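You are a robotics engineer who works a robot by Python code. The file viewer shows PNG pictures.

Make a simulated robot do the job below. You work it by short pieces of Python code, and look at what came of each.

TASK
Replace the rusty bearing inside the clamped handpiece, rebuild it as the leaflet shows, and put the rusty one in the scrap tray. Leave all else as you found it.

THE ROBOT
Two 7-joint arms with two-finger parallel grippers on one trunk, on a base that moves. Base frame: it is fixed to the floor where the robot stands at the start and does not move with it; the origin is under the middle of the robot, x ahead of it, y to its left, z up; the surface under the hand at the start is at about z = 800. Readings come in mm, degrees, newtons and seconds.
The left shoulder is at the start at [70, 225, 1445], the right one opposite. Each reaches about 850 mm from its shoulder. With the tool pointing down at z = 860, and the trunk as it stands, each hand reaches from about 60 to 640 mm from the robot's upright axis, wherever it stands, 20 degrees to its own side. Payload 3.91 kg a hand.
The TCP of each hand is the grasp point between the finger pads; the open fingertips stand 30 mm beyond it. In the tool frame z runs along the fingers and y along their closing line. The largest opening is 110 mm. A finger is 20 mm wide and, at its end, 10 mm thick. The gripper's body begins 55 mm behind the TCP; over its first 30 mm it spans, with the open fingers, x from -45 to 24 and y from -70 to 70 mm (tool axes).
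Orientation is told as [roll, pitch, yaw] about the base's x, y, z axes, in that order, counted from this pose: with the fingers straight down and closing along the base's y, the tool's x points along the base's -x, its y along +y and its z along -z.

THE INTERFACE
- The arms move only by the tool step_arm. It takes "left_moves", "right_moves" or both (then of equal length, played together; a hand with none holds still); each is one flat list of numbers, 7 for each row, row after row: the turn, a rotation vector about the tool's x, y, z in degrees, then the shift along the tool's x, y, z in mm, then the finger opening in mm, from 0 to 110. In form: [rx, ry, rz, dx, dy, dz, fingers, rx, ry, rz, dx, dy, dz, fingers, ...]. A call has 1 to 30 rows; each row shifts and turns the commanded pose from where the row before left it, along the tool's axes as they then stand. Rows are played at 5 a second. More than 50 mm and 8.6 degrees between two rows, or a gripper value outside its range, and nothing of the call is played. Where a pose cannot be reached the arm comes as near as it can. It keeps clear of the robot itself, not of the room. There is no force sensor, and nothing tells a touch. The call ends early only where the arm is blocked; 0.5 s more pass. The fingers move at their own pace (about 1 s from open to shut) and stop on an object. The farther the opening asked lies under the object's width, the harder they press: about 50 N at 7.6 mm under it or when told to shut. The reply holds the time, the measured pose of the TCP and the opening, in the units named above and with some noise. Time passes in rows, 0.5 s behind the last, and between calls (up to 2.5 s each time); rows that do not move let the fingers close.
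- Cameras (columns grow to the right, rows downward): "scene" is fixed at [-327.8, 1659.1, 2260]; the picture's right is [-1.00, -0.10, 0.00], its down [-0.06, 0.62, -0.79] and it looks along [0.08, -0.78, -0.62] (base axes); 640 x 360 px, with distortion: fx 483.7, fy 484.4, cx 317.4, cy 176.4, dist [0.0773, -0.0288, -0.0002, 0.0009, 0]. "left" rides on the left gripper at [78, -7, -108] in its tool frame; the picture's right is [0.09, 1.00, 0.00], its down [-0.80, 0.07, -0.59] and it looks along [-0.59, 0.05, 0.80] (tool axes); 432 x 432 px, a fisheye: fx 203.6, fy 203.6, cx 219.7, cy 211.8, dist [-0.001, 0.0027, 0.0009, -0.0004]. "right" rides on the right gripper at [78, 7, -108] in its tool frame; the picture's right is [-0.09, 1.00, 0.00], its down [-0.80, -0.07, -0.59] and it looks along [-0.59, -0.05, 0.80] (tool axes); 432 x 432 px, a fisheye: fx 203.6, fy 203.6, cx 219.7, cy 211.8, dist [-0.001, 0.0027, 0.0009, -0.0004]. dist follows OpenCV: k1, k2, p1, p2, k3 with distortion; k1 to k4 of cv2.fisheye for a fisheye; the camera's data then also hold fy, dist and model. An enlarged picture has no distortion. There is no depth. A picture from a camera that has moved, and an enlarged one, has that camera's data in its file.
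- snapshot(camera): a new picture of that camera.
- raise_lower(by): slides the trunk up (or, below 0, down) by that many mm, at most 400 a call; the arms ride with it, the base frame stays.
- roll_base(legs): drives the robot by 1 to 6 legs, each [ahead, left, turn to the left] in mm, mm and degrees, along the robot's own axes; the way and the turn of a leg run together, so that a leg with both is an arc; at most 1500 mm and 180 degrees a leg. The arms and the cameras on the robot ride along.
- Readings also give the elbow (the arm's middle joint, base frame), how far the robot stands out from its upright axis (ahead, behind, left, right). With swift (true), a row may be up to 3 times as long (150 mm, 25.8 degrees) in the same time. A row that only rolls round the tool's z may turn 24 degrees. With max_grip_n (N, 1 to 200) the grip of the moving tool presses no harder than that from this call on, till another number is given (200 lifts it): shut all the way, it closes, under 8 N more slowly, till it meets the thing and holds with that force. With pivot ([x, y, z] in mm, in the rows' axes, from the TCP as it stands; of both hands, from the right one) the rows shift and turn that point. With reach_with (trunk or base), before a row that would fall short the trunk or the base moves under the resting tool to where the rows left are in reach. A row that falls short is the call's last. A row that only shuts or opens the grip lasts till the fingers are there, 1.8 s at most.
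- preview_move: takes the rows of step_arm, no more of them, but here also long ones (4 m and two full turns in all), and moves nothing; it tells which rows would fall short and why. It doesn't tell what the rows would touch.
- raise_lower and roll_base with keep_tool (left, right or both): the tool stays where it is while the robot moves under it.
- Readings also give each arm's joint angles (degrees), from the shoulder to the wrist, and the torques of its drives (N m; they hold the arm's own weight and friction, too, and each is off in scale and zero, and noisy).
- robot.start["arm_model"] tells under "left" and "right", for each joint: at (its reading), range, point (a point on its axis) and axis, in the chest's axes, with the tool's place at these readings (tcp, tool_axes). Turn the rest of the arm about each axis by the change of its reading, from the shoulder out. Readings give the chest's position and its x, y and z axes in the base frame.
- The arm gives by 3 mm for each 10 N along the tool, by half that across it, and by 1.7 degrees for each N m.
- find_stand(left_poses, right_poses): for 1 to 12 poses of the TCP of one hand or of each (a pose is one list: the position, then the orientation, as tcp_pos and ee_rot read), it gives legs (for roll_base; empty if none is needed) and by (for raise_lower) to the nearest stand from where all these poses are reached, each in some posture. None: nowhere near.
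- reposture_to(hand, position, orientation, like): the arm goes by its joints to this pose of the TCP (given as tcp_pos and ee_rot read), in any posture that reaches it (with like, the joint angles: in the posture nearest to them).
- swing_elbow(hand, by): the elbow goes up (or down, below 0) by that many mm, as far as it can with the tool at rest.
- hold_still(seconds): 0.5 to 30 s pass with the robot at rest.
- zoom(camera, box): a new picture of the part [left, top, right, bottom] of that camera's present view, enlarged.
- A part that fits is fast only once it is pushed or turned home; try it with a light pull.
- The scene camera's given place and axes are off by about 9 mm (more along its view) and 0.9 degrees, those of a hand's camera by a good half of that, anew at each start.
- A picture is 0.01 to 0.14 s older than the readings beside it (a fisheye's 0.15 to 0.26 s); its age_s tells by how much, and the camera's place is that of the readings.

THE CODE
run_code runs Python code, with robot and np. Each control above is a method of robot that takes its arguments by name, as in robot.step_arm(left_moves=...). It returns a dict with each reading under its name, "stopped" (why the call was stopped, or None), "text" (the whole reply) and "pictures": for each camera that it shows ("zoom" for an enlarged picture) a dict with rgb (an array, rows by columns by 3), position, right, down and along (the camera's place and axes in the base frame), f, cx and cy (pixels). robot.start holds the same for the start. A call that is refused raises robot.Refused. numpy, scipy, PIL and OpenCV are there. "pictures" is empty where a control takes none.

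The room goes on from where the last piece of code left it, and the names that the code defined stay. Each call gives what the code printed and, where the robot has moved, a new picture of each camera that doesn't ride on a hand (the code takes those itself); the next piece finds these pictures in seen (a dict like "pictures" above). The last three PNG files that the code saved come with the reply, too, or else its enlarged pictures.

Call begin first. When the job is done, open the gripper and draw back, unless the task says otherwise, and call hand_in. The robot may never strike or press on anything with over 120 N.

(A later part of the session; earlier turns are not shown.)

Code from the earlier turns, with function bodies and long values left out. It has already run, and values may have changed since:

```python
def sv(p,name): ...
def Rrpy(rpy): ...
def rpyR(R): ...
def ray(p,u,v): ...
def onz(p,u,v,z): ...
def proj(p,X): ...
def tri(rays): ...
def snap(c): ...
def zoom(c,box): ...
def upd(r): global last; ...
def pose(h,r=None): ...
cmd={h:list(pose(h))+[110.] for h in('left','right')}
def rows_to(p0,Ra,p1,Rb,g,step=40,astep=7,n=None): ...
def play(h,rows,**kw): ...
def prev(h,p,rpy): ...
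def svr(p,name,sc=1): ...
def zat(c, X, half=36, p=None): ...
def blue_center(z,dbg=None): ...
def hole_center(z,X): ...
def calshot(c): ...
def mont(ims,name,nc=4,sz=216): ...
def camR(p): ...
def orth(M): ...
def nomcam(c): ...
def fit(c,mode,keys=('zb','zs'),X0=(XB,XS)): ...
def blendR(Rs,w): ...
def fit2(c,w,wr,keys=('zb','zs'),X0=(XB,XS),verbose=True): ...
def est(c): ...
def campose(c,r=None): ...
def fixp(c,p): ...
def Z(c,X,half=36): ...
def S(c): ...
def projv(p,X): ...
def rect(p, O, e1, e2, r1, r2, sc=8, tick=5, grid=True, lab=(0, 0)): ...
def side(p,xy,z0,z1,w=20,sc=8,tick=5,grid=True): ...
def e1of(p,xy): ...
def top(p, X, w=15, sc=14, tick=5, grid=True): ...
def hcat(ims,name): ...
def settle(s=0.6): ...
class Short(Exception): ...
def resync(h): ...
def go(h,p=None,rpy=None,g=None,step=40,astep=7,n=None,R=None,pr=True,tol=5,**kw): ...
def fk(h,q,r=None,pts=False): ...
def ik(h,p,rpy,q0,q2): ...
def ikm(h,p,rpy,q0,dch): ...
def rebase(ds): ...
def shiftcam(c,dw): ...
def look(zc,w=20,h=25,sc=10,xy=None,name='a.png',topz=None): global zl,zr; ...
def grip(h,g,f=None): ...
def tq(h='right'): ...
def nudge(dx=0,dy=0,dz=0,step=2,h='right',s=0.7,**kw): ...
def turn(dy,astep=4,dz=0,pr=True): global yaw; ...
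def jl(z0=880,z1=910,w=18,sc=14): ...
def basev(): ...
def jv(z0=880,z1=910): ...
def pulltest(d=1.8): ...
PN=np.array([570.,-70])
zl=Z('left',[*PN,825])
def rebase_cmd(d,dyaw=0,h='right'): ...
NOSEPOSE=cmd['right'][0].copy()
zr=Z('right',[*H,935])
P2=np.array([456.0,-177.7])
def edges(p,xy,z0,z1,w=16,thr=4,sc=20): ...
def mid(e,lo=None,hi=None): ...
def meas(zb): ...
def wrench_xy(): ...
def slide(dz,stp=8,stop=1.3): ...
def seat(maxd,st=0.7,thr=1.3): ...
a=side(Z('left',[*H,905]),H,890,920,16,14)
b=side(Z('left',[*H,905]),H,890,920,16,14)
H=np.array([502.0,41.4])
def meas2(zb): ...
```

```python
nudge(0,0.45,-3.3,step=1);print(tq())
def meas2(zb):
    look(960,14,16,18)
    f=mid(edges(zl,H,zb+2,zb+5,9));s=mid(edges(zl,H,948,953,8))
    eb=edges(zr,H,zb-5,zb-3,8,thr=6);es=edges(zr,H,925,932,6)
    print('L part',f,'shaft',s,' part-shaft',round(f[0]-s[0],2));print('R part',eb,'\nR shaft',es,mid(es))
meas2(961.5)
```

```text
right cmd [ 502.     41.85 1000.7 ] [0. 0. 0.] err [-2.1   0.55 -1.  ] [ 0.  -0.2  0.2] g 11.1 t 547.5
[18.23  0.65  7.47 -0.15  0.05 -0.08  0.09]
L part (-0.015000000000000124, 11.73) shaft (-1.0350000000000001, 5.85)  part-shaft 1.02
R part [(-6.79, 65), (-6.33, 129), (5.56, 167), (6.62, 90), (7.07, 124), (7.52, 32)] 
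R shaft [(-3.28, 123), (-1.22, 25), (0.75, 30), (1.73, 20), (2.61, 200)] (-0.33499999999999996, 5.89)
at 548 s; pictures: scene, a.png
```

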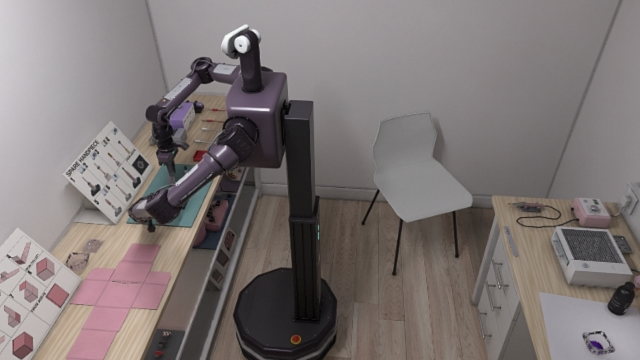

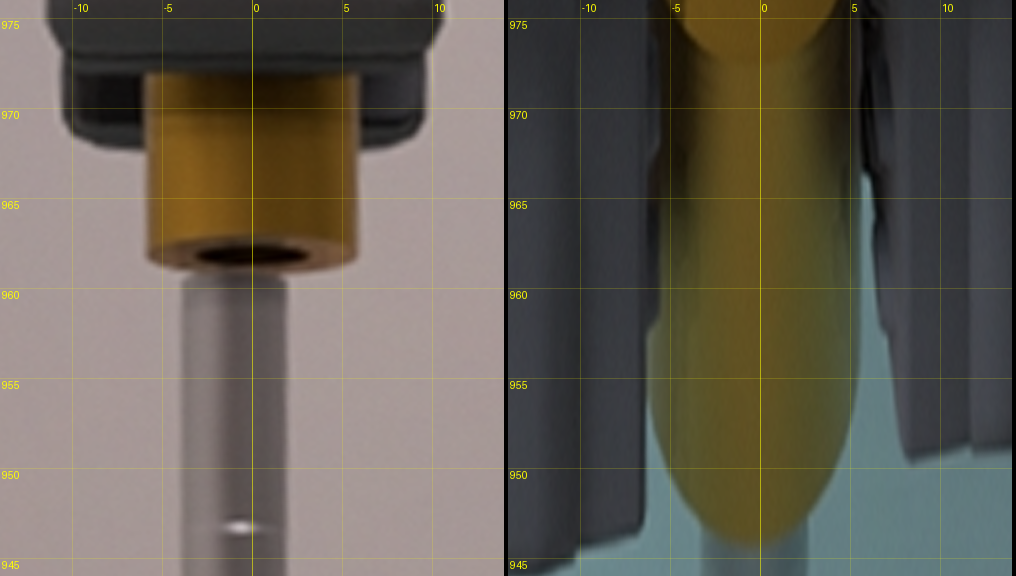

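```python
nudge(0.85,0,-0.5,step=1);print(tq())
meas2(961.5)
```

```text
right cmd [ 502.85   41.85 1000.2 ] [0. 0. 0.] err [-0.95  1.35 -1.3 ] [ 0.  -0.2  0.2] g 11.1 t 548.6
[18.41  0.05  7.43  0.06  0.03 -0.06  0.12]
L part (-1.475, 11.73) shaft (-1.0849999999999997, 5.869999999999999)  part-shaft -0.39
R part [(-7.16, 58), (-6.72, 180), (-6.29, 53), (4.91, 163), (6.65, 154), (7.69, 45)] 
R shaft [(-4.16, 138), (-2.09, 20), (-1.84, 21), (-0.06, 28), (1.76, 170)] (-1.2000000000000002, 5.92)
at 549 s; pictures: scene, a.png
```

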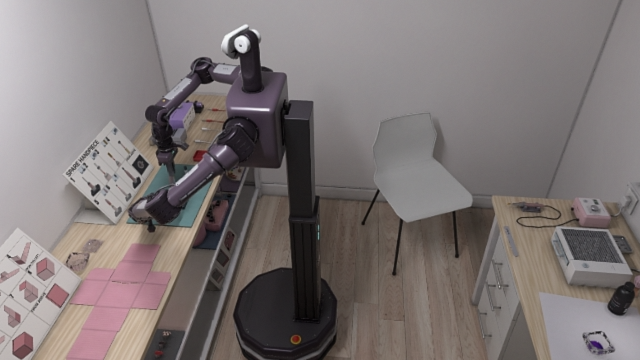

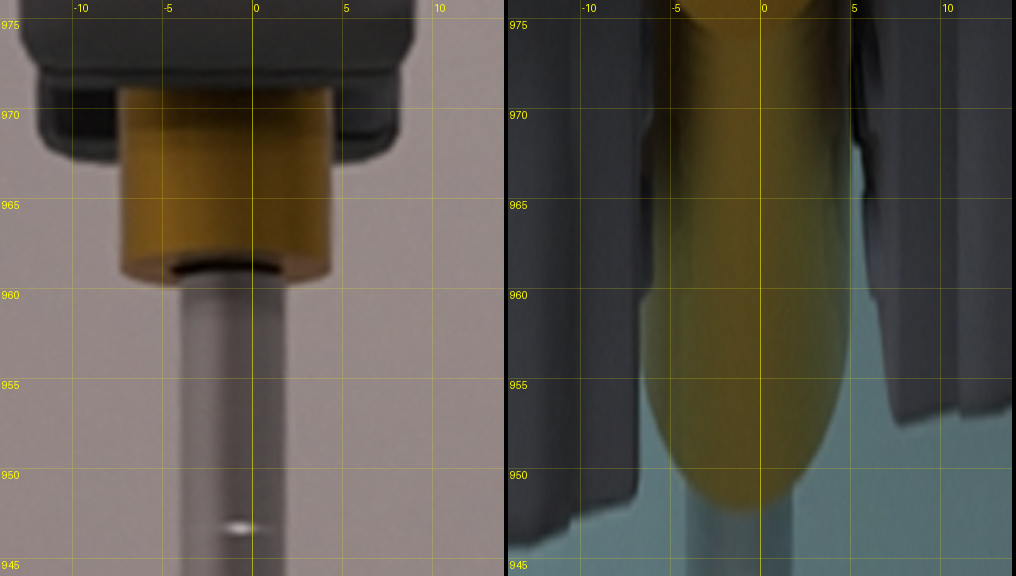

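```python
for i in range(3):
    settle(1.1);meas2(961.5)
```

```text
L part (-1.6149999999999998, 11.690000000000001) shaft (-1.0450000000000002, 5.85)  part-shaft -0.57
R part [(-7.16, 59), (-6.72, 193), (-6.3, 53), (4.92, 184), (6.65, 170), (7.7, 48)] 
R shaft [(-3.9, 109), (-1.95, 22), (0.27, 34), (0.8, 23), (2.03, 208)] (-0.935, 5.93)
L part (-1.6199999999999997, 11.7) shaft (-1.055, 5.85)  part-shaft -0.56
R part [(-7.16, 59), (-6.72, 197), (-6.3, 57), (4.92, 180), (6.65, 168), (7.7, 49)] 
R shaft [(-3.94, 115), (-1.91, 24), (0.19, 32), (0.85, 21), (2.01, 200)] (-0.9650000000000001, 5.949999999999999)
L part (-1.6099999999999999, 11.68) shaft (-1.0450000000000002, 5.85)  part-shaft -0.56
R part [(-7.16, 56), (-6.72, 184), (-6.3, 52), (4.92, 165), (6.65, 158), (7.69, 48)] 
R shaft [(-3.93, 104), (-2.01, 23), (0.07, 30), (2.01, 187)] (-0.9600000000000002, 5.9399999999999995)
at 553 s; pictures: scene, a.png
```

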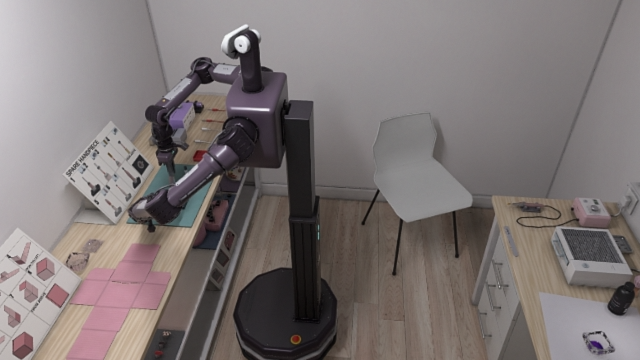

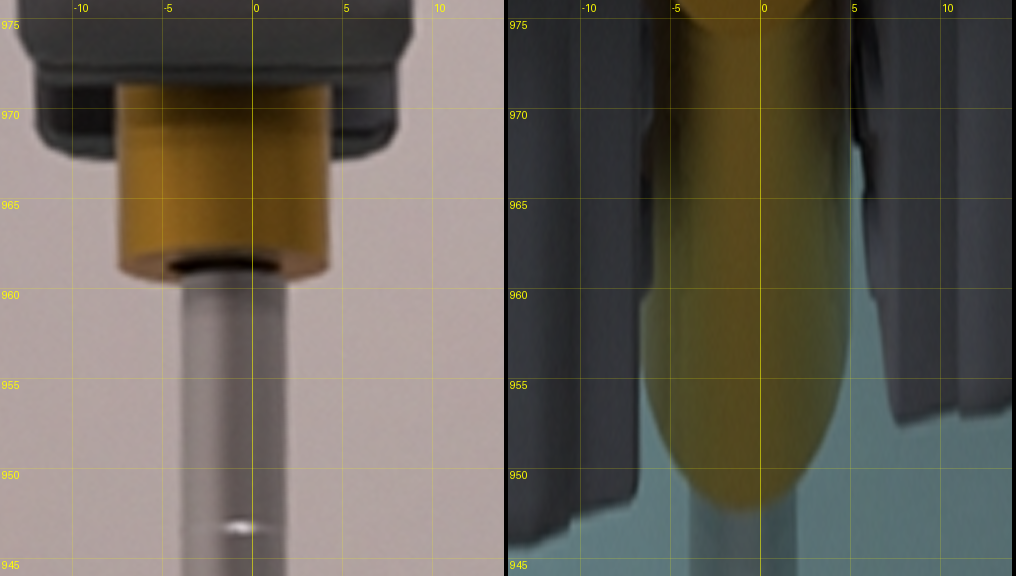

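```python
def offs_sp():
    global zl,zr
    zl=Z('left',[*H,960]);zr=Z('right',[*H,960])
    f=mid(edges(zl,H,963.5,966.5,9));s=mid(edges(zl,H,948,953,8))
    es=mid(edges(zr,H,925,932,6)); e=[a for a in edges(zr,H,956.5,958.5,8,thr=6) if a[1]>110]
    # left and right outline of the spacer
    l=min(e,key=lambda a:abs(a[0]-(es[0]-5.85)))[0];r_=min(e,key=lambda a:abs(a[0]-(es[0]+5.85)))[0]
    return f[0]-s[0],(l+r_)/2-es[0],r_-l
nudge(-0.45,0,0,s=1.8)
for i in range(4):
    ex,ey,w=offs_sp();print(ex,ey,w)
    if abs(ex)<0.13 and abs(ey)<0.15: break
    nudge(0.7*ex,0.7*ey if abs(w-11.75)<0.3 else 0,0,s=1.8)
t0=tq()
nudge(0,0,-2.2,step=0.5,s=1);print(tq()-t0,wrench_xy())
meas2(959.5)
```

```text
right cmd [ 502.4    41.85 1000.2 ] [0. 0. 0.] err [-0.4   1.65 -1.2 ] [ 0.  -0.2  0.2] g 11.1 t 552.9
-0.5599999999999998 0.07000000000000006 11.75
right cmd [ 502.01   41.9  1000.2 ] [0. 0. 0.] err [-0.11 -0.6  -0.7 ] [ 0.  -0.2  0.2] g 11.1 t 555.1
0.18000000000000016 -0.019999999999999796 11.79
right cmd [ 502.13   41.88 1000.2 ] [0. 0. 0.] err [-0.13 -0.68 -0.6 ] [ 0.  -0.2  0.2] g 11.1 t 557.2
0.17999999999999994 -0.010000000000000231 11.77
right cmd [ 502.26   41.88 1000.2 ] [0. 0. 0.] err [-0.26 -0.68 -0.6 ] [ 0.  -0.2  0.2] g 11.1 t 559.3
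0.17500000000000004 -0.015000000000000124 11.75
right cmd [ 502.38   41.87 1000.2 ] [0. 0. 0.] err [-0.38 -0.67 -0.6 ] [ 0.  -0.2  0.2] g 11.1 t 561.4
right cmd [502.38  41.87 998.  ] [0. 0. 0.] err [-1.58  1.43  0.  ] [ 0.  -0.2  0.2] g 11.1 t 564.7
[-0.05 -0.29 -0.06  0.14 -0.01  0.    0.03] [ 0.04 -0.02]
L part (-1.1149999999999998, 11.71) shaft (-1.0350000000000001, 5.85)  part-shaft -0.08
R part [(-7.26, 58), (-6.84, 187), (-6.38, 44), (4.98, 169), (6.59, 181), (7.71, 47)] 
R shaft [(-3.8, 116), (-1.79, 24), (0.43, 33), (2.12, 184)] (-0.8399999999999999, 5.92)
at 566 s; pictures: scene, a.png
```

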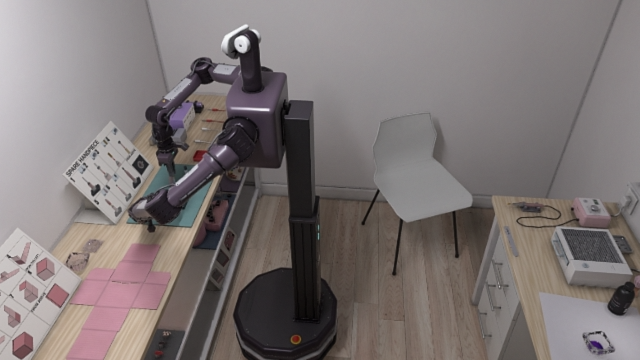

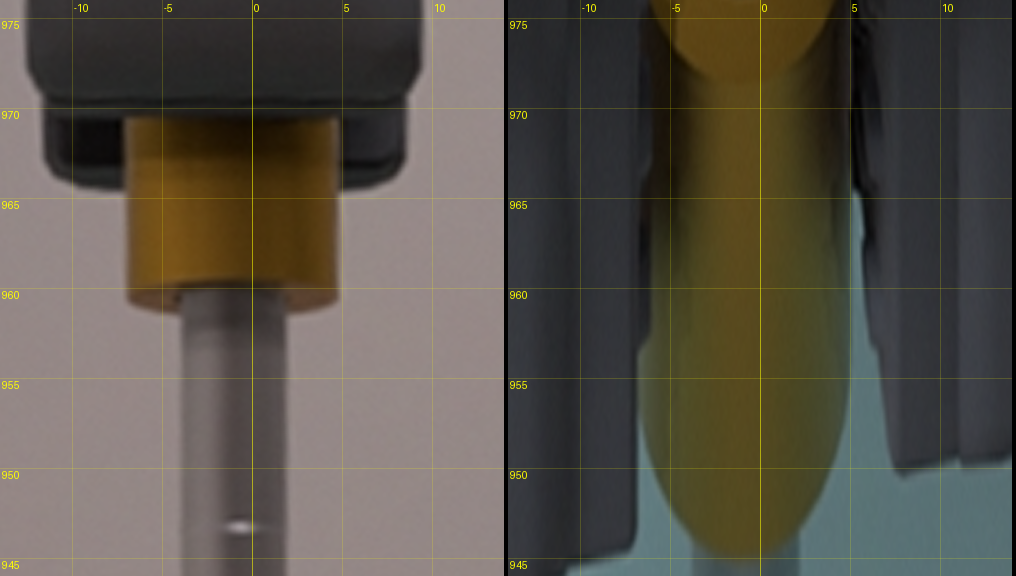

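```python
slide(-50)
a=side(Z('left',[*H,915]),H,895,940,16,12)
print(seat(7))
b=side(Z('left',[*H,915]),H,895,940,16,12)
hcat([a,b],'a.png')
```

```text
[502.38  41.87 990.86] [-0.68 -0.27 -0.76] [18.53  0.35  7.85 -0.02  0.29 -0.23  0.12] F [1.05 0.45]
[502.3   41.83 983.71] [0.4  0.47 1.19] [15.82  1.07  6.14  0.29 -0.09 -0.04  0.12] F [-0.31 -0.3 ]
time_s: 570.0
left_tcp_pos: [507.7, 173.5, 939.6]
left_ee_rot: [0.2, -66.0, -90.2]
left_grip_width: 109.8
left_joint angles: [57.6, 37.8, -99.4, 75.4, -14.3, 37.0, 42.3]
left_joint torques: [17.1, 0.89, 6.43, 4.36, 1.05, 0.57, 0.11]
left_elbow: [298.1, 543.9, 1238.5]
right_tcp_pos: [502.0, 41.5, 981.9]
right_ee_rot: [-0.1, -0.1, 0.2]
right_grip_width: 11.2
right_joint angles: [85.0, 26.6, -106.9, 88.9, -70.6, -4.4, 152.0]
right_joint torques: [12.83, -0.44, 4.92, 0.21, 0.64, -0.1, 0.12]
right_elbow: [365.0, -191.7, 1340.2]
right joints allow a turn about the tool's z of: [20.0, -340.0]
trunk travel left (down, up): [-867.0, 73.0]
robot x, y, heading: [18.1, 146.3, -0.1]
stands out: [558.0, 265.0, 466.0, 416.0]
chest position: [24.6, 152.1, 1371.3]
chest axes: [[1.0, -0.0013, -0.0034], [0.0013, 1.0, -0.0003], [0.0034, 0.0003, 1.0]]
Traceback (most recent call last):
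  File "code87", line 1, in <module>
    slide(-50)
    ~~~~~^^^^^
  File "code79", line 12, in slide
    nudge(c[0],c[1],dz/n,step=2,pr=False,s=0.5)
    ~~~~~^^^^^^^^^^^^^^^^^^^^^^^^^^^^^^^^^^^^^^
  File "code35", line 2, in nudge
    go(h,cmd[h][0]+np.array([dx,dy,dz]),step=step,**kw);settle(s)
    ~~^^^^^^^^^^^^^^^^^^^^^^^^^^^^^^^^^^^^^^^^^^^^^^^^^
  File "code17", line 15, in go
    print(r['text']); raise Short()
                      ^^^^^^^^^^^^^
Short
at 570 s; pictures: scene
```

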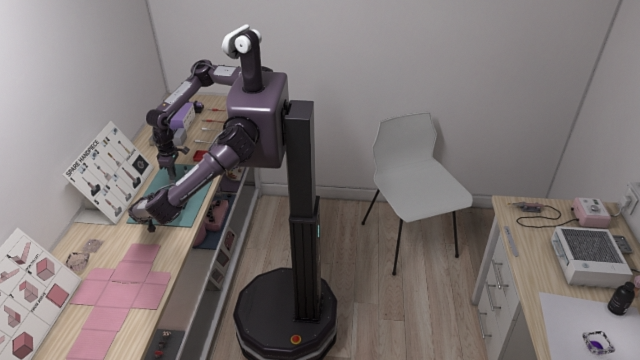

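```python
print(cmd['right'][0])
a=side(Z('left',[*H,950]),H,932,972,14,16)
nudge(0,0,6,step=2,tol=9,s=1.2);print(tq(),wrench_xy())
look(952,14,20,16,name='b.png')
a.save('a.png')
print(edges(zl,H,940,944,9),edges(zl,H,950,953,9))
```

```text
[502.32  41.86 976.57]
right cmd [502.32  41.86 982.57] [0. 0. 0.] err [-0.32  1.04  0.03] [0.  0.  0.3] g 11.1 t 570.9
[17.73  0.17  7.06  0.08  0.06 -0.1   0.09] [0.17 0.03]
[(-3.52, 115), (-1.25, 58), (1.39, 21), (2.33, 199)] [(-6.72, 60), (-6.24, 105), (-3.94, 28), (-3.27, 21), (3.57, 24), (5.19, 105), (7.18, 24), (7.61, 26), (8.43, 98)]
at 572 s; pictures: scene, b.png, a.png
```

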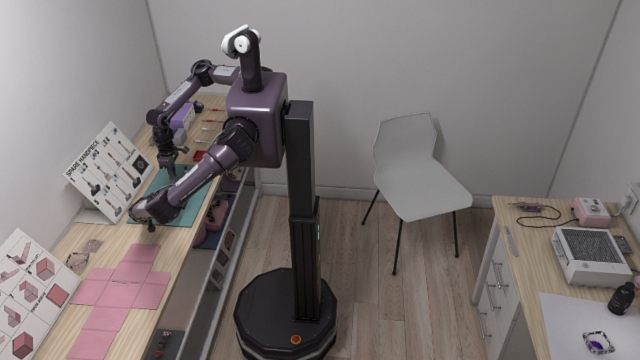

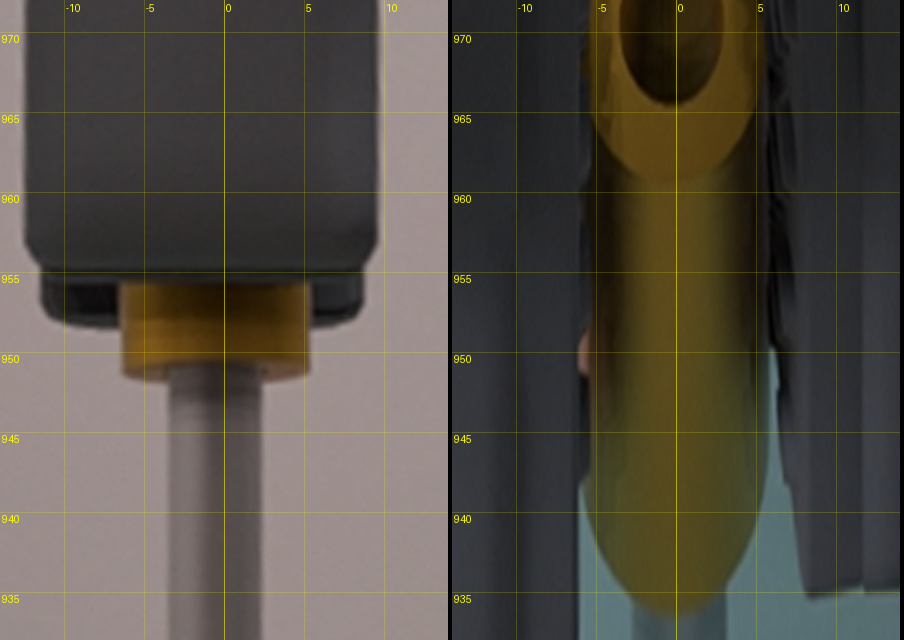

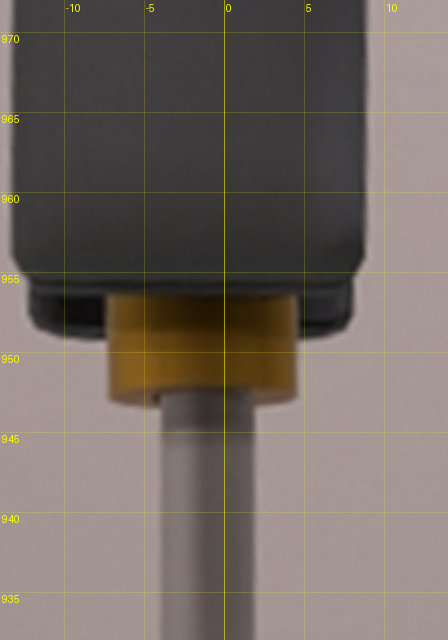

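```python
def creep(dz,st=1.0,thr=1.3,lat=True):
    t0=tq()[0];n=int(np.ceil(abs(dz)/st))
    for i in range(n):
        F=wrench_xy();c=np.clip(-F*0.12,-0.3,0.3) if lat and np.linalg.norm(F)>0.5 else np.zeros(2)
        nudge(c[0],c[1],dz/n,step=1.5,pr=False,s=0.5,tol=8)
        print(cmd['right'][0],pose('right')[0]-cmd['right'][0],(tq()[0]-t0).round(2),'F',wrench_xy())
        if tq()[0]<t0-thr: print('resists');return False
    return True
creep(-5)
look(945,14,20,16)
```

```text
[502.32  41.86 981.57] [-0.42 -0.06  0.03] -0.03 F [-0.43  0.45]
[502.37  41.8  980.57] [ 0.03 -0.3  -0.97] -0.21 F [ 0.02 -0.05]
[502.37  41.8  979.57] [ 0.23  0.4  -0.37] -0.02 F [0.16 0.11]
[502.37  41.8  978.57] [-0.97 -0.4  -0.17] -0.3 F [-1.08  0.3 ]
[502.5   41.77 977.57] [-0.6  -0.97  1.03] -0.25 F [ 0.14 -0.61]
at 577 s; pictures: scene, a.png
```

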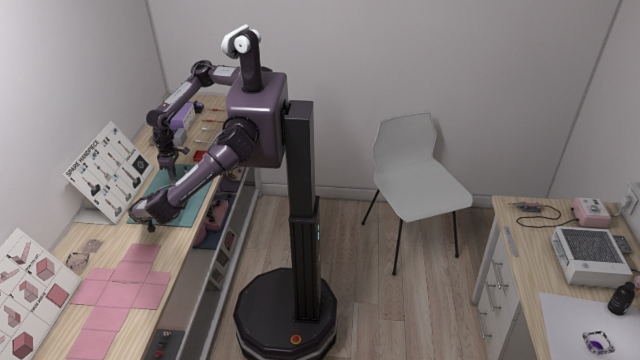

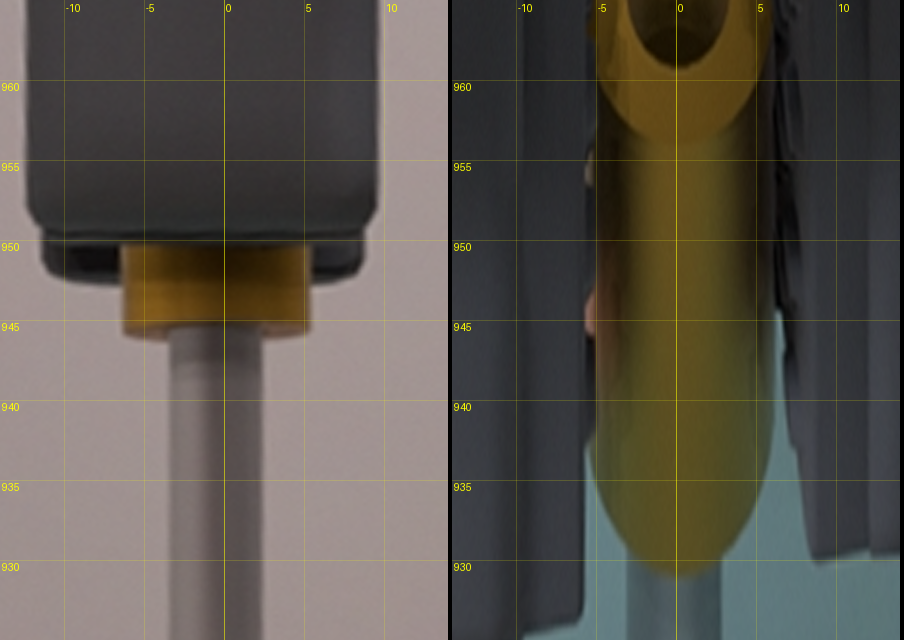

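```python
ok=creep(-35,st=2.5,thr=1.6)
a=side(Z('left',[*H,915]),H,895,940,16,12);ims=[a]
if ok:
    print(seat(7))
    ims.append(side(Z('left',[*H,915]),H,895,940,16,12))
hcat(ims,'a.png')
```

```text
[502.48  41.84 975.07] [-0.68 -0.64 -1.47] 0.8 F [ 0.52 -0.09]
[502.42  41.85 972.57] [ 1.38 -0.15 -0.07] 0.73 F [ 0.15 -0.01]
[502.42  41.85 970.07] [-0.72 -0.65  0.03] 0.41 F [0.53 0.02]
[502.36  41.85 967.57] [ 1.24  0.05 -0.07] 0.7 F [ 0.8  -0.05]
[502.26  41.85 965.07] [-0.36 -0.55 -0.57] 1.08 F [0.99 0.  ]
[502.14  41.85 962.57] [-0.94 -0.95 -0.37] -0.19 F [-0.82  0.11]
[502.24  41.84 960.07] [-0.54 -0.74 -1.27] 0.66 F [0.11 0.1 ]
[502.24  41.84 957.57] [ 0.06 -1.34  0.53] 0.32 F [ 0.23 -0.05]
[502.24  41.84 955.07] [-0.04  0.36 -0.37] 0.6 F [0.23 0.22]
[502.24  41.84 952.57] [ 0.06  0.36 -0.07] 0.88 F [0.76 0.23]
[502.15  41.81 950.07] [ 1.35 -0.81  1.63] 0.88 F [0.64 0.02]
[502.07  41.81 947.57] [-1.17 -0.91  1.03] 0.52 F [0.83 0.07]
[501.97  41.8  945.07] [-0.37  0.4   1.73] 0.76 F [0.65 0.13]
[501.9   41.79 942.57] [ 0.2  -0.39 -0.17] 0.36 F [-0.  0.]
941.9 0.07 [502.2  41.4 942.5]
941.2 0.34 [500.8  42.  939.7]
940.5 0.25 [500.8  42.  939.8]
939.8 -1.46 [501.6  41.2 940.1]
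True
at 600 s; pictures: scene, a.png
```

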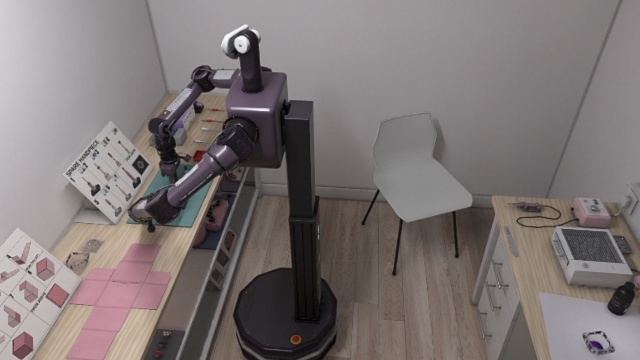

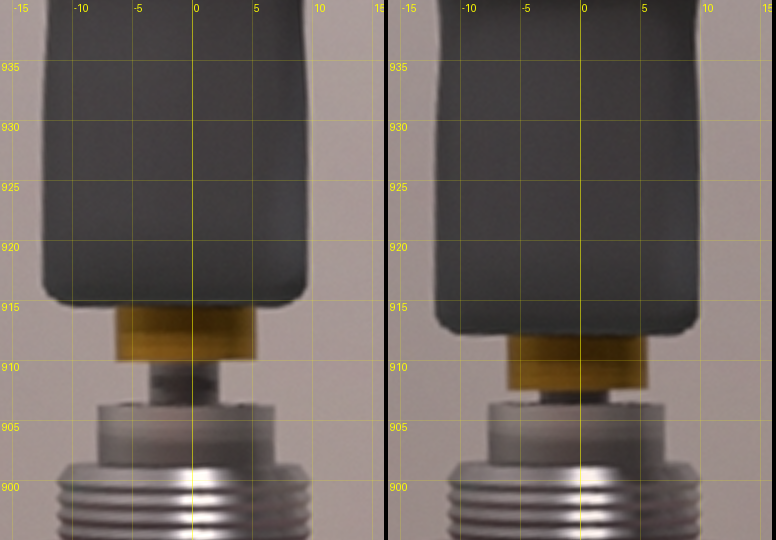

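```python
t0=tq();nudge(0,0,-1.4,step=0.7);print(tq()-t0,wrench_xy())
a=side(Z('left',[*H,915]),H,895,940,16,12)
grip('right',28)
nudge(0,0,30,step=5)
b=side(Z('left',[*H,915]),H,895,940,16,12)
hcat([a,b],'a.png')
```

```text
right cmd [501.9   41.79 938.37] [0. 0. 0.] err [0.   0.41 0.73] [ 0.2 -0.3  0.1] g 11.1 t 600.2
[-0.48 -0.38 -0.21 -0.46 -0.06  0.04 -0.09] [-1.92 -1.64]
grip 27.8 err [-0.7   0.51  1.93] [17.7, 0.28, 7.2, 0.41, 0.11, -0.09, 0.12]
right cmd [501.9   41.79 968.37] [0. 0. 0.] err [0.   0.91 0.33] [ 0.2 -0.2  0.1] g 27.8 t 604.5
at 605 s; pictures: scene, a.png
```

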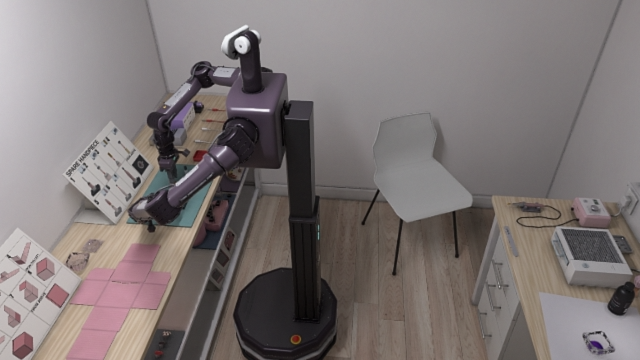

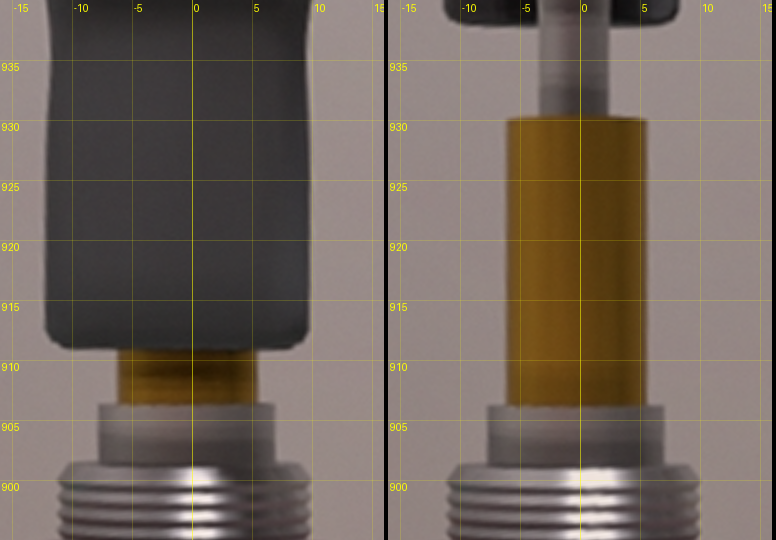

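```python
nudge(0,0,40,step=12)
P1=np.array([456.8,-127.9])
go('right',[*P1,1007],step=25)
go('right',[*P1,875],step=25)
go('right',[*P1,860],step=5);settle(1.5)
look(828,20,15,12,xy=P1,topz=826.6);print(est('right')[0])
```

```text
right cmd [ 501.9    41.79 1008.37] [0. 0. 0.] err [-0.4   0.01  1.03] [ 0.  -0.2  0.2] g 27.8 t 606.5
right cmd [ 456.8 -127.9 1007. ] [0. 0. 0.] err [1.3 0.3 0.5] [ 0.  -0.2  0.2] g 27.8 t 609.3
right cmd [ 456.8 -127.9  875. ] [0. 0. 0.] err [0.  0.6 0.5] [ 0.  -0.1  0.2] g 27.8 t 611.0
right cmd [ 456.8 -127.9  860. ] [0. 0. 0.] err [0.5 0.2 0.8] [ 0.  -0.1  0.3] g 27.8 t 612.0
[ 456.91 -127.69  860.31]
at 614 s; pictures: scene, a.png
```

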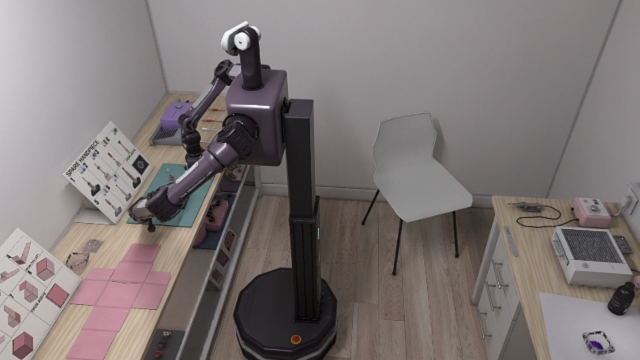

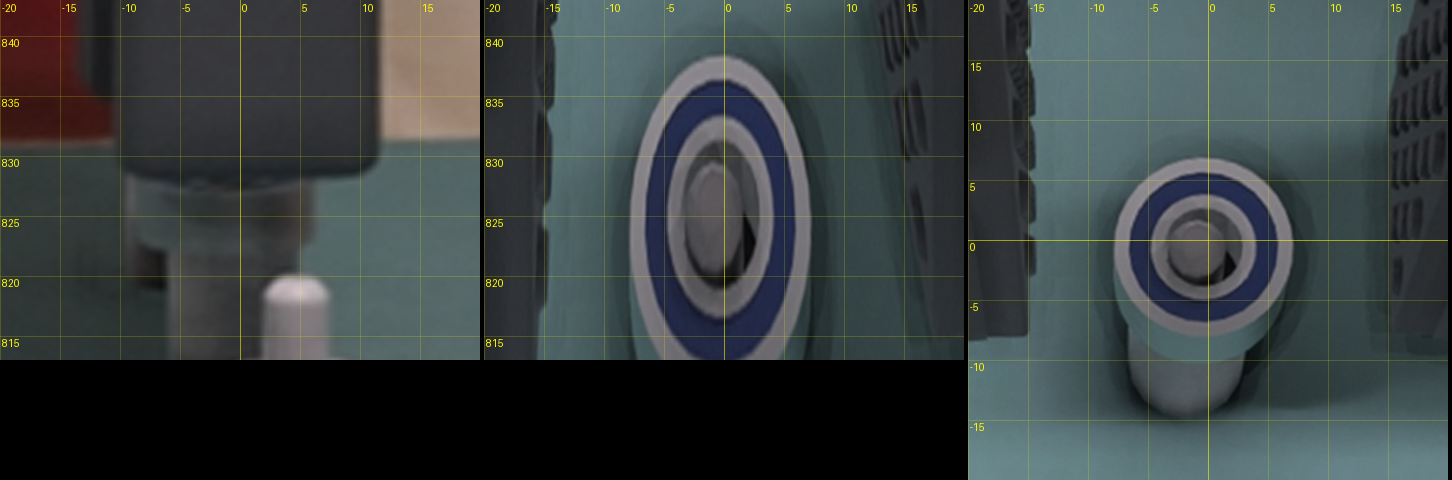

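```python
nudge(0.2,0.1,-8.3,step=2,s=1.2)
grip('right',0,25);print(tq())
nudge(0,0,12,step=2);print(tq())
go('right',[*cmd['right'][0][:2],1010],step=25)
H=np.array([502.0,41.7])
go('right',[*H,1010],step=25)
go('right',[*H,995],step=4);settle(1.8)
meas(966)
```

```text
right cmd [ 457.  -127.8  851.7] [0. 0. 0.] err [ 0.1 -0.6  0.4] [ 0.  -0.1  0.2] g 27.8 t 614.8
grip 14.0 err [ 0.3 -0.3 -0.1] [15.0, 3.39, 5.51, 0.2, -0.11, -0.37, 0.08]
[15.    3.39  5.51  0.2  -0.11 -0.37  0.08]
right cmd [ 457.  -127.8  863.7] [0. 0. 0.] err [ 0.9 -0.7  0.8] [-0.1 -0.2  0.2] g 14.0 t 619.8
[14.63  2.61  6.07  1.12  0.1  -0.08  0.07]
right cmd [ 457.  -127.8 1010. ] [0. 0. 0.] err [ 0.9 -1.   0.4] [-0.1 -0.2  0.3] g 14.0 t 622.9
right cmd [ 502.    41.7 1010. ] [0. 0. 0.] err [-0.4 -1.7  0.1] [-0.1 -0.2  0.2] g 14.0 t 625.5
right cmd [502.   41.7 995. ] [0. 0. 0.] err [-0.5 -1.5  0.3] [-0.1 -0.2  0.3] g 14.0 t 626.8
L finger (-1.3650000000000002, 22.03) shaft (-0.645, 5.85)  finger-shaft -0.72
R brg [(-6.86, 73), (-6.13, 181), (-5.62, 263), (-4.93, 38), (-3.8, 356), (-2.65, 195), (-0.88, 91), (-0.26, 23), (2.31, 88), (3.17, 50), (3.89, 103), (5.06, 345), (6.43, 53), (6.89, 119), (7.68, 44), (8.12, 35), (8.54, 70)] 
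R shaft [(-3.92, 38), (-3.01, 45), (0.93, 24), (2.87, 62), (3.73, 34)] (2.87, 0.0)
at 629 s; pictures: scene, a.png
```

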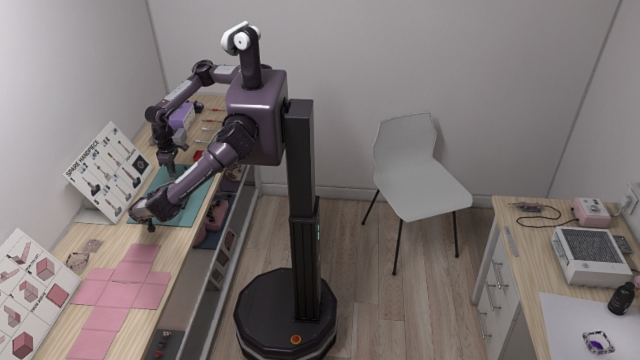

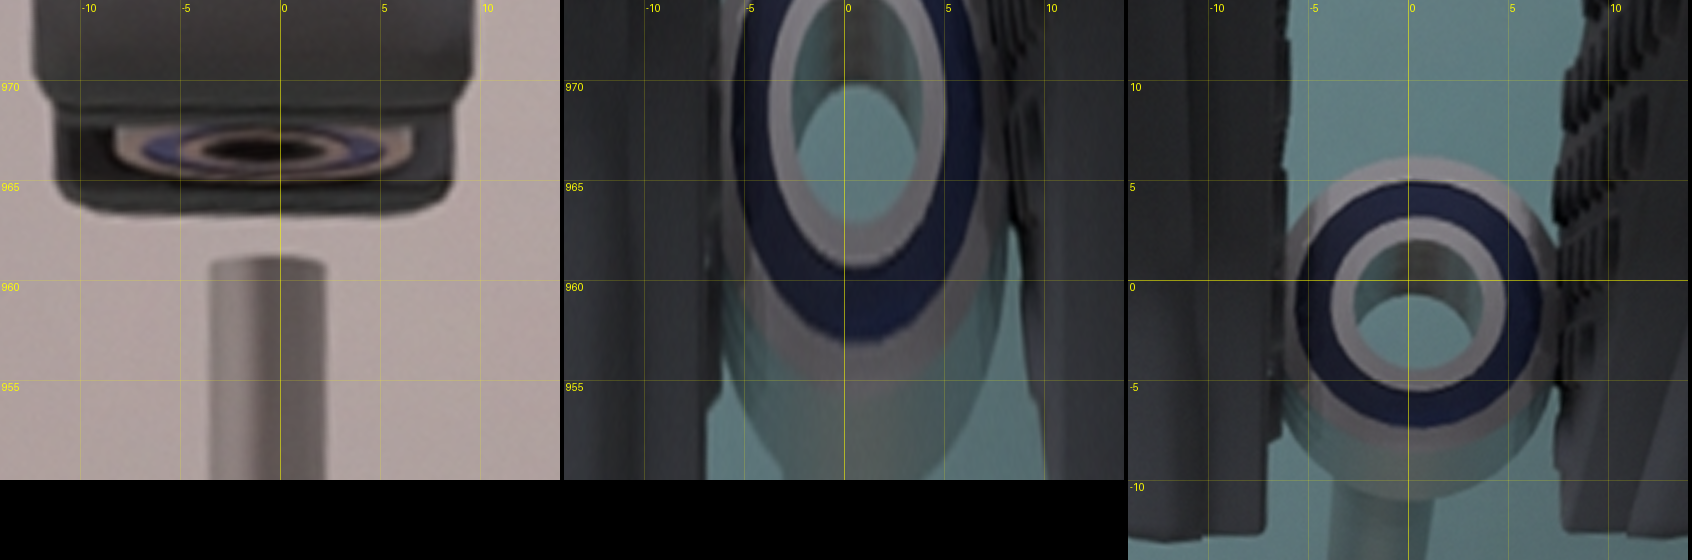

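```python
nudge(-0.1,0.7,-4.7,step=1,s=1.8)
def offs_b(zb,off=0.57):
    look(962,14,12,20,topz=zb+5)
    f=mid(edges(zl,H,zb+5,zb+7));s=mid(edges(zl,H,949,954,8))
    es=mid(edges(zr,H,941,944,4.9,thr=8))
    e=[a for a in edges(zr,H,zb+2.5,zb+3.5,9) if a[1]>250]
    l=min(e,key=lambda a:abs(a[0]-(es[0]-4.4)))[0];r_=min(e,key=lambda a:abs(a[0]-(es[0]+4.4)))[0]
    return round(f[0]+off-s[0],2),round((l+r_)/2-es[0],2),round(r_-l,2),es
print(offs_b(961.8))
```

```text
right cmd [501.9  42.4 990.3] [0. 0. 0.] err [ 0.4 -0.8  0.5] [-0.1 -0.2  0.2] g 14.0 t 629.7
(-0.77, -0.03, 8.82, (-0.29499999999999993, 5.99))
at 632 s; pictures: scene, a.png
```

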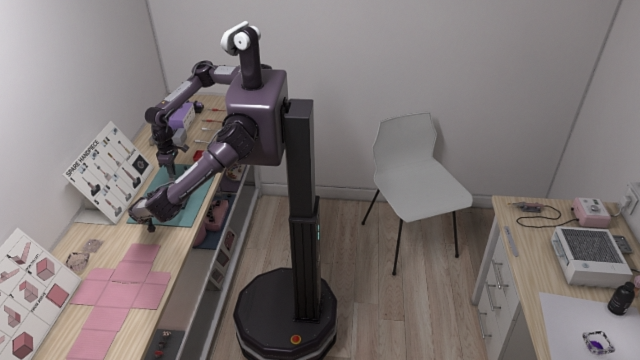

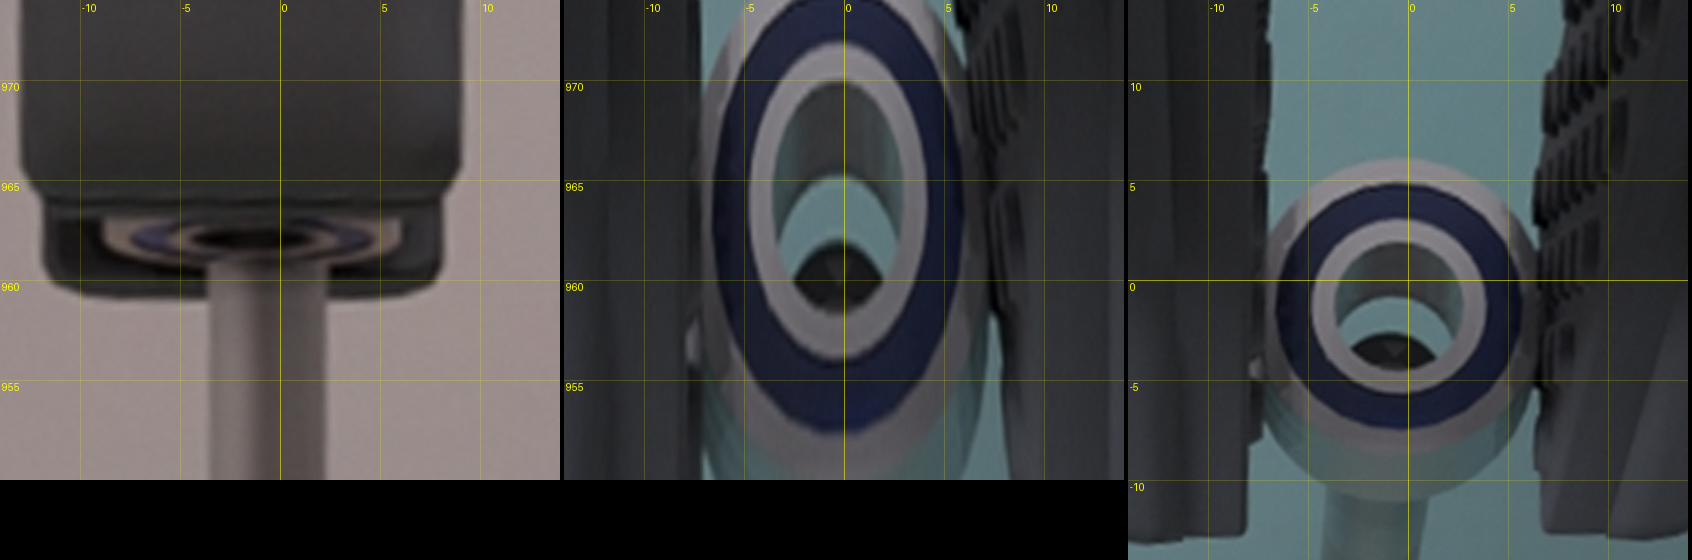

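```python
nudge(-0.65,0,-0.5,step=1,s=1.8)
print(offs_b(961.5))
```

```text
right cmd [501.25  42.4  989.8 ] [0. 0. 0.] err [ 0.15 -0.4   0.2 ] [-0.1 -0.2  0.3] g 14.0 t 631.9
(-0.0, -0.05, 8.53, (-0.24, 6.02))
at 634 s; pictures: scene, a.png
```

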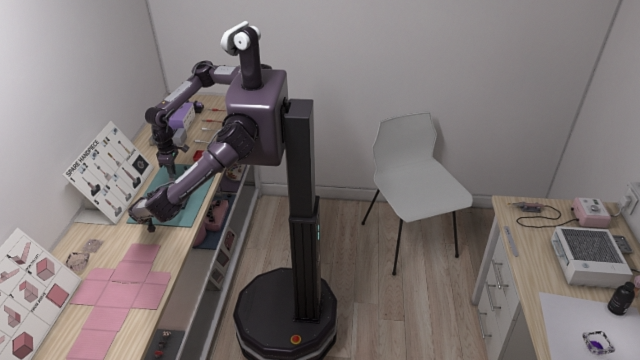

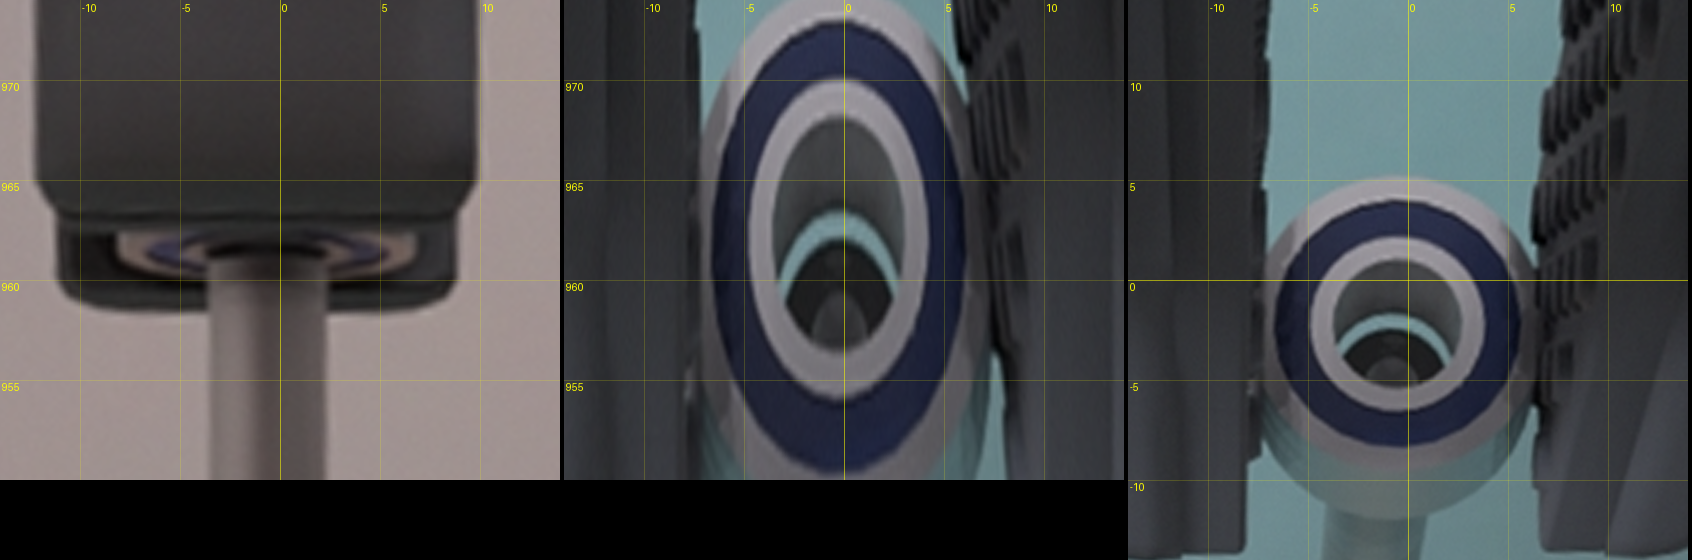

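```python
ok=creep(-3,st=1.5)
if ok: ok=creep(-10,st=2.5)
if ok: ok=creep(-5,st=1)
look(948,14,16,16,topz=948)
```

```text
[501.25  42.4  988.3 ] [ 0.75 -2.1   0.9 ] -0.14 F [-0.34 -0.04]
[501.25  42.4  986.8 ] [ 1.05 -0.   -0.5 ] 0.16 F [-0.06 -0.01]
[501.25  42.4  984.3 ] [ 1.05 -0.8   0.6 ] -0.26 F [-0.1  -0.26]
[501.25  42.4  981.8 ] [-0.85 -1.2   2.  ] -1.52 F [-2.22 -0.03]
resists
at 638 s; pictures: scene, a.png
```

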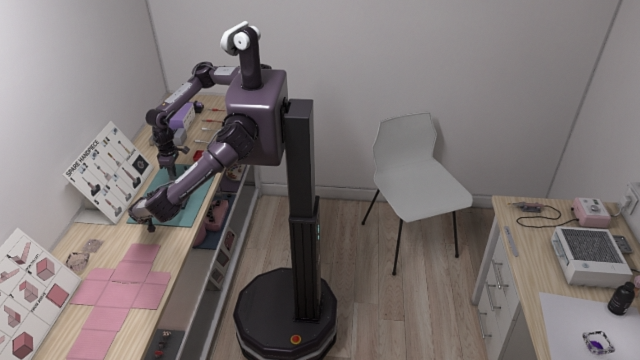

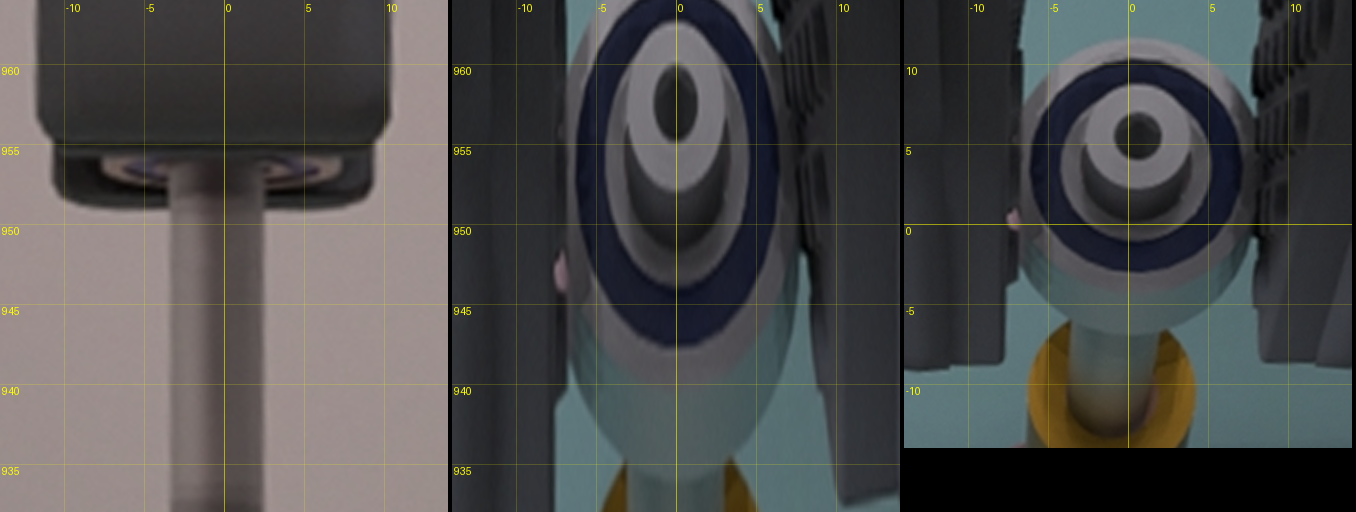

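```python
nudge(0.4,0,0,s=1);print(tq(),wrench_xy())
ok=creep(-9,st=1.3,thr=1.8)
if ok: ok=creep(-11,st=2.2,thr=1.8)
look(938,14,16,16,topz=938)
```

```text
right cmd [501.65  42.4  981.8 ] [0. 0. 0.] err [-1.25 -1.1   2.  ] [-0.1 -0.2  0.3] g 14.0 t 638.4
[17.62 -0.18  7.45  0.49  0.05 -0.11  0.08] [ 0.19 -0.03]
[501.65  42.4  980.51] [ 0.55 -0.7   0.69] 0.38 F [ 0.67 -0.11]
[501.57  42.41 979.23] [0.13 0.19 0.57] -0.63 F [-0.52  0.1 ]
[501.63  42.4  977.94] [-0.33 -1.   -0.44] 0.21 F [-0.22  0.17]
[501.63  42.4  976.66] [-0.03 -0.8   0.74] 0.11 F [ 0.12 -0.07]
[501.63  42.4  975.37] [ 1.27 -0.    0.63] 0.47 F [ 0.21 -0.  ]
[501.63  42.4  974.09] [ 0.07  0.5  -0.69] 0.26 F [0.18 0.21]
[501.63  42.4  972.8 ] [0.97 0.5  1.3 ] 0.36 F [0.64 0.46]
[501.56  42.35 970.6 ] [ 0.24 -0.95  0.1 ] 0.08 F [-0.28 -0.11]
[501.56  42.35 968.4 ] [-0.16  0.15  0.  ] -0.2 F [0.42 0.7 ]
[501.5   42.26 966.2 ] [-0.2   0.04  0.7 ] 0.06 F [0.68 0.87]
[501.42  42.16 964.  ] [ 0.58 -0.66  0.8 ] 0.19 F [ 0.14 -0.29]
[501.42  42.16 961.8 ] [-0.52 -0.66  1.8 ] -0.35 F [ 0.15 -0.1 ]
at 653 s; pictures: scene, a.png
```

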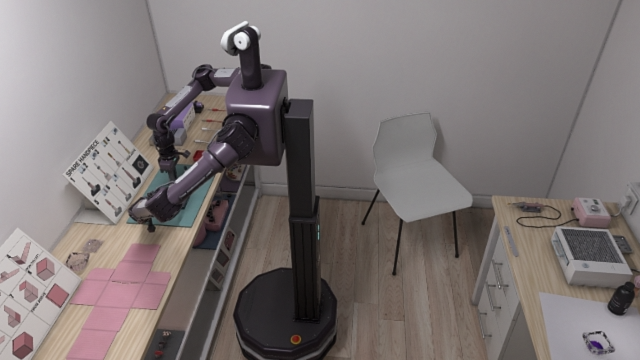

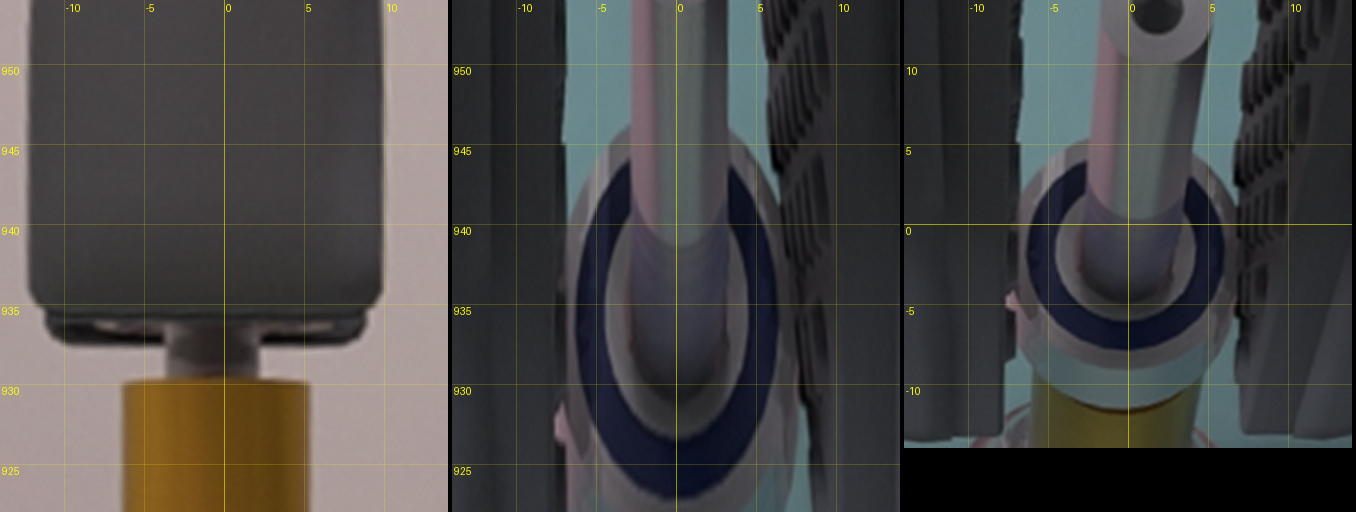

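```python
nudge(0,0,-2.6,step=1)
print(seat(3))
grip('right',30)
nudge(0,0,50,step=8)
a=side(Z('left',[*H,928]),H,890,965,16,10)
rebase_cmd([0.1,-0.4,0.7],0.2)
go('right',[*PN,1010],[0,0,0],step=25,g=50)
print(NOSEPOSE)
go('right',[571.4,-69.2,915],step=25);settle()
t_=top(Z('right',[*PN,870]),[571.4,-69.2,872.6],16,14)
hcat([a,t_],'b.png')
go('right',[571.4,-69.2,845],step=10);settle(1.5)
look(825,25,25,10,xy=np.array([571.4,-69.2]));print(est('right')[0])
```

```text
right cmd [501.42  42.16 959.2 ] [0. 0. 0.] err [ 0.88 -0.76 -0.9 ] [-0.1 -0.2  0.2] g 14.0 t 653.5
958.5 -0.01 [501.9  41.1 959.2]
957.8 0.06 [502.3  41.8 957.9]
957.1 -0.37 [502.3  42.  957.8]
956.4 -2.09 [502.1  42.1 957.8]
True
grip 29.9 err [ 0.18 -1.16 -0.1 ] [17.54, 0.18, 7.39, 0.6, 0.05, -0.05, 0.06]
right cmd [ 501.42   42.16 1006.4 ] [0. 0. 0.] err [ 0.28 -0.16  0.5 ] [-0.2 -0.3  0.2] g 29.9 t 662.3
right cmd [ 570.  -70. 1010.] [0. 0. 0.] err [-0.6  1.4  0.1] [-0.1  0.  -0.2] g 49.8 t 665.3
[571.  -69.6 844.4]
right cmd [571.4 -69.2 915. ] [0. 0. 0.] err [-2.1  2.  -0.7] [-0.1  0.1 -0.2] g 49.8 t 666.7
right cmd [571.4 -69.2 845. ] [0. 0. 0.] err [-0.5 -0.5 -1.2] [-0.1  0.  -0.2] g 49.8 t 669.5
[571.23 -69.41 844.62]
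at 671 s; pictures: scene, b.png, a.png
```

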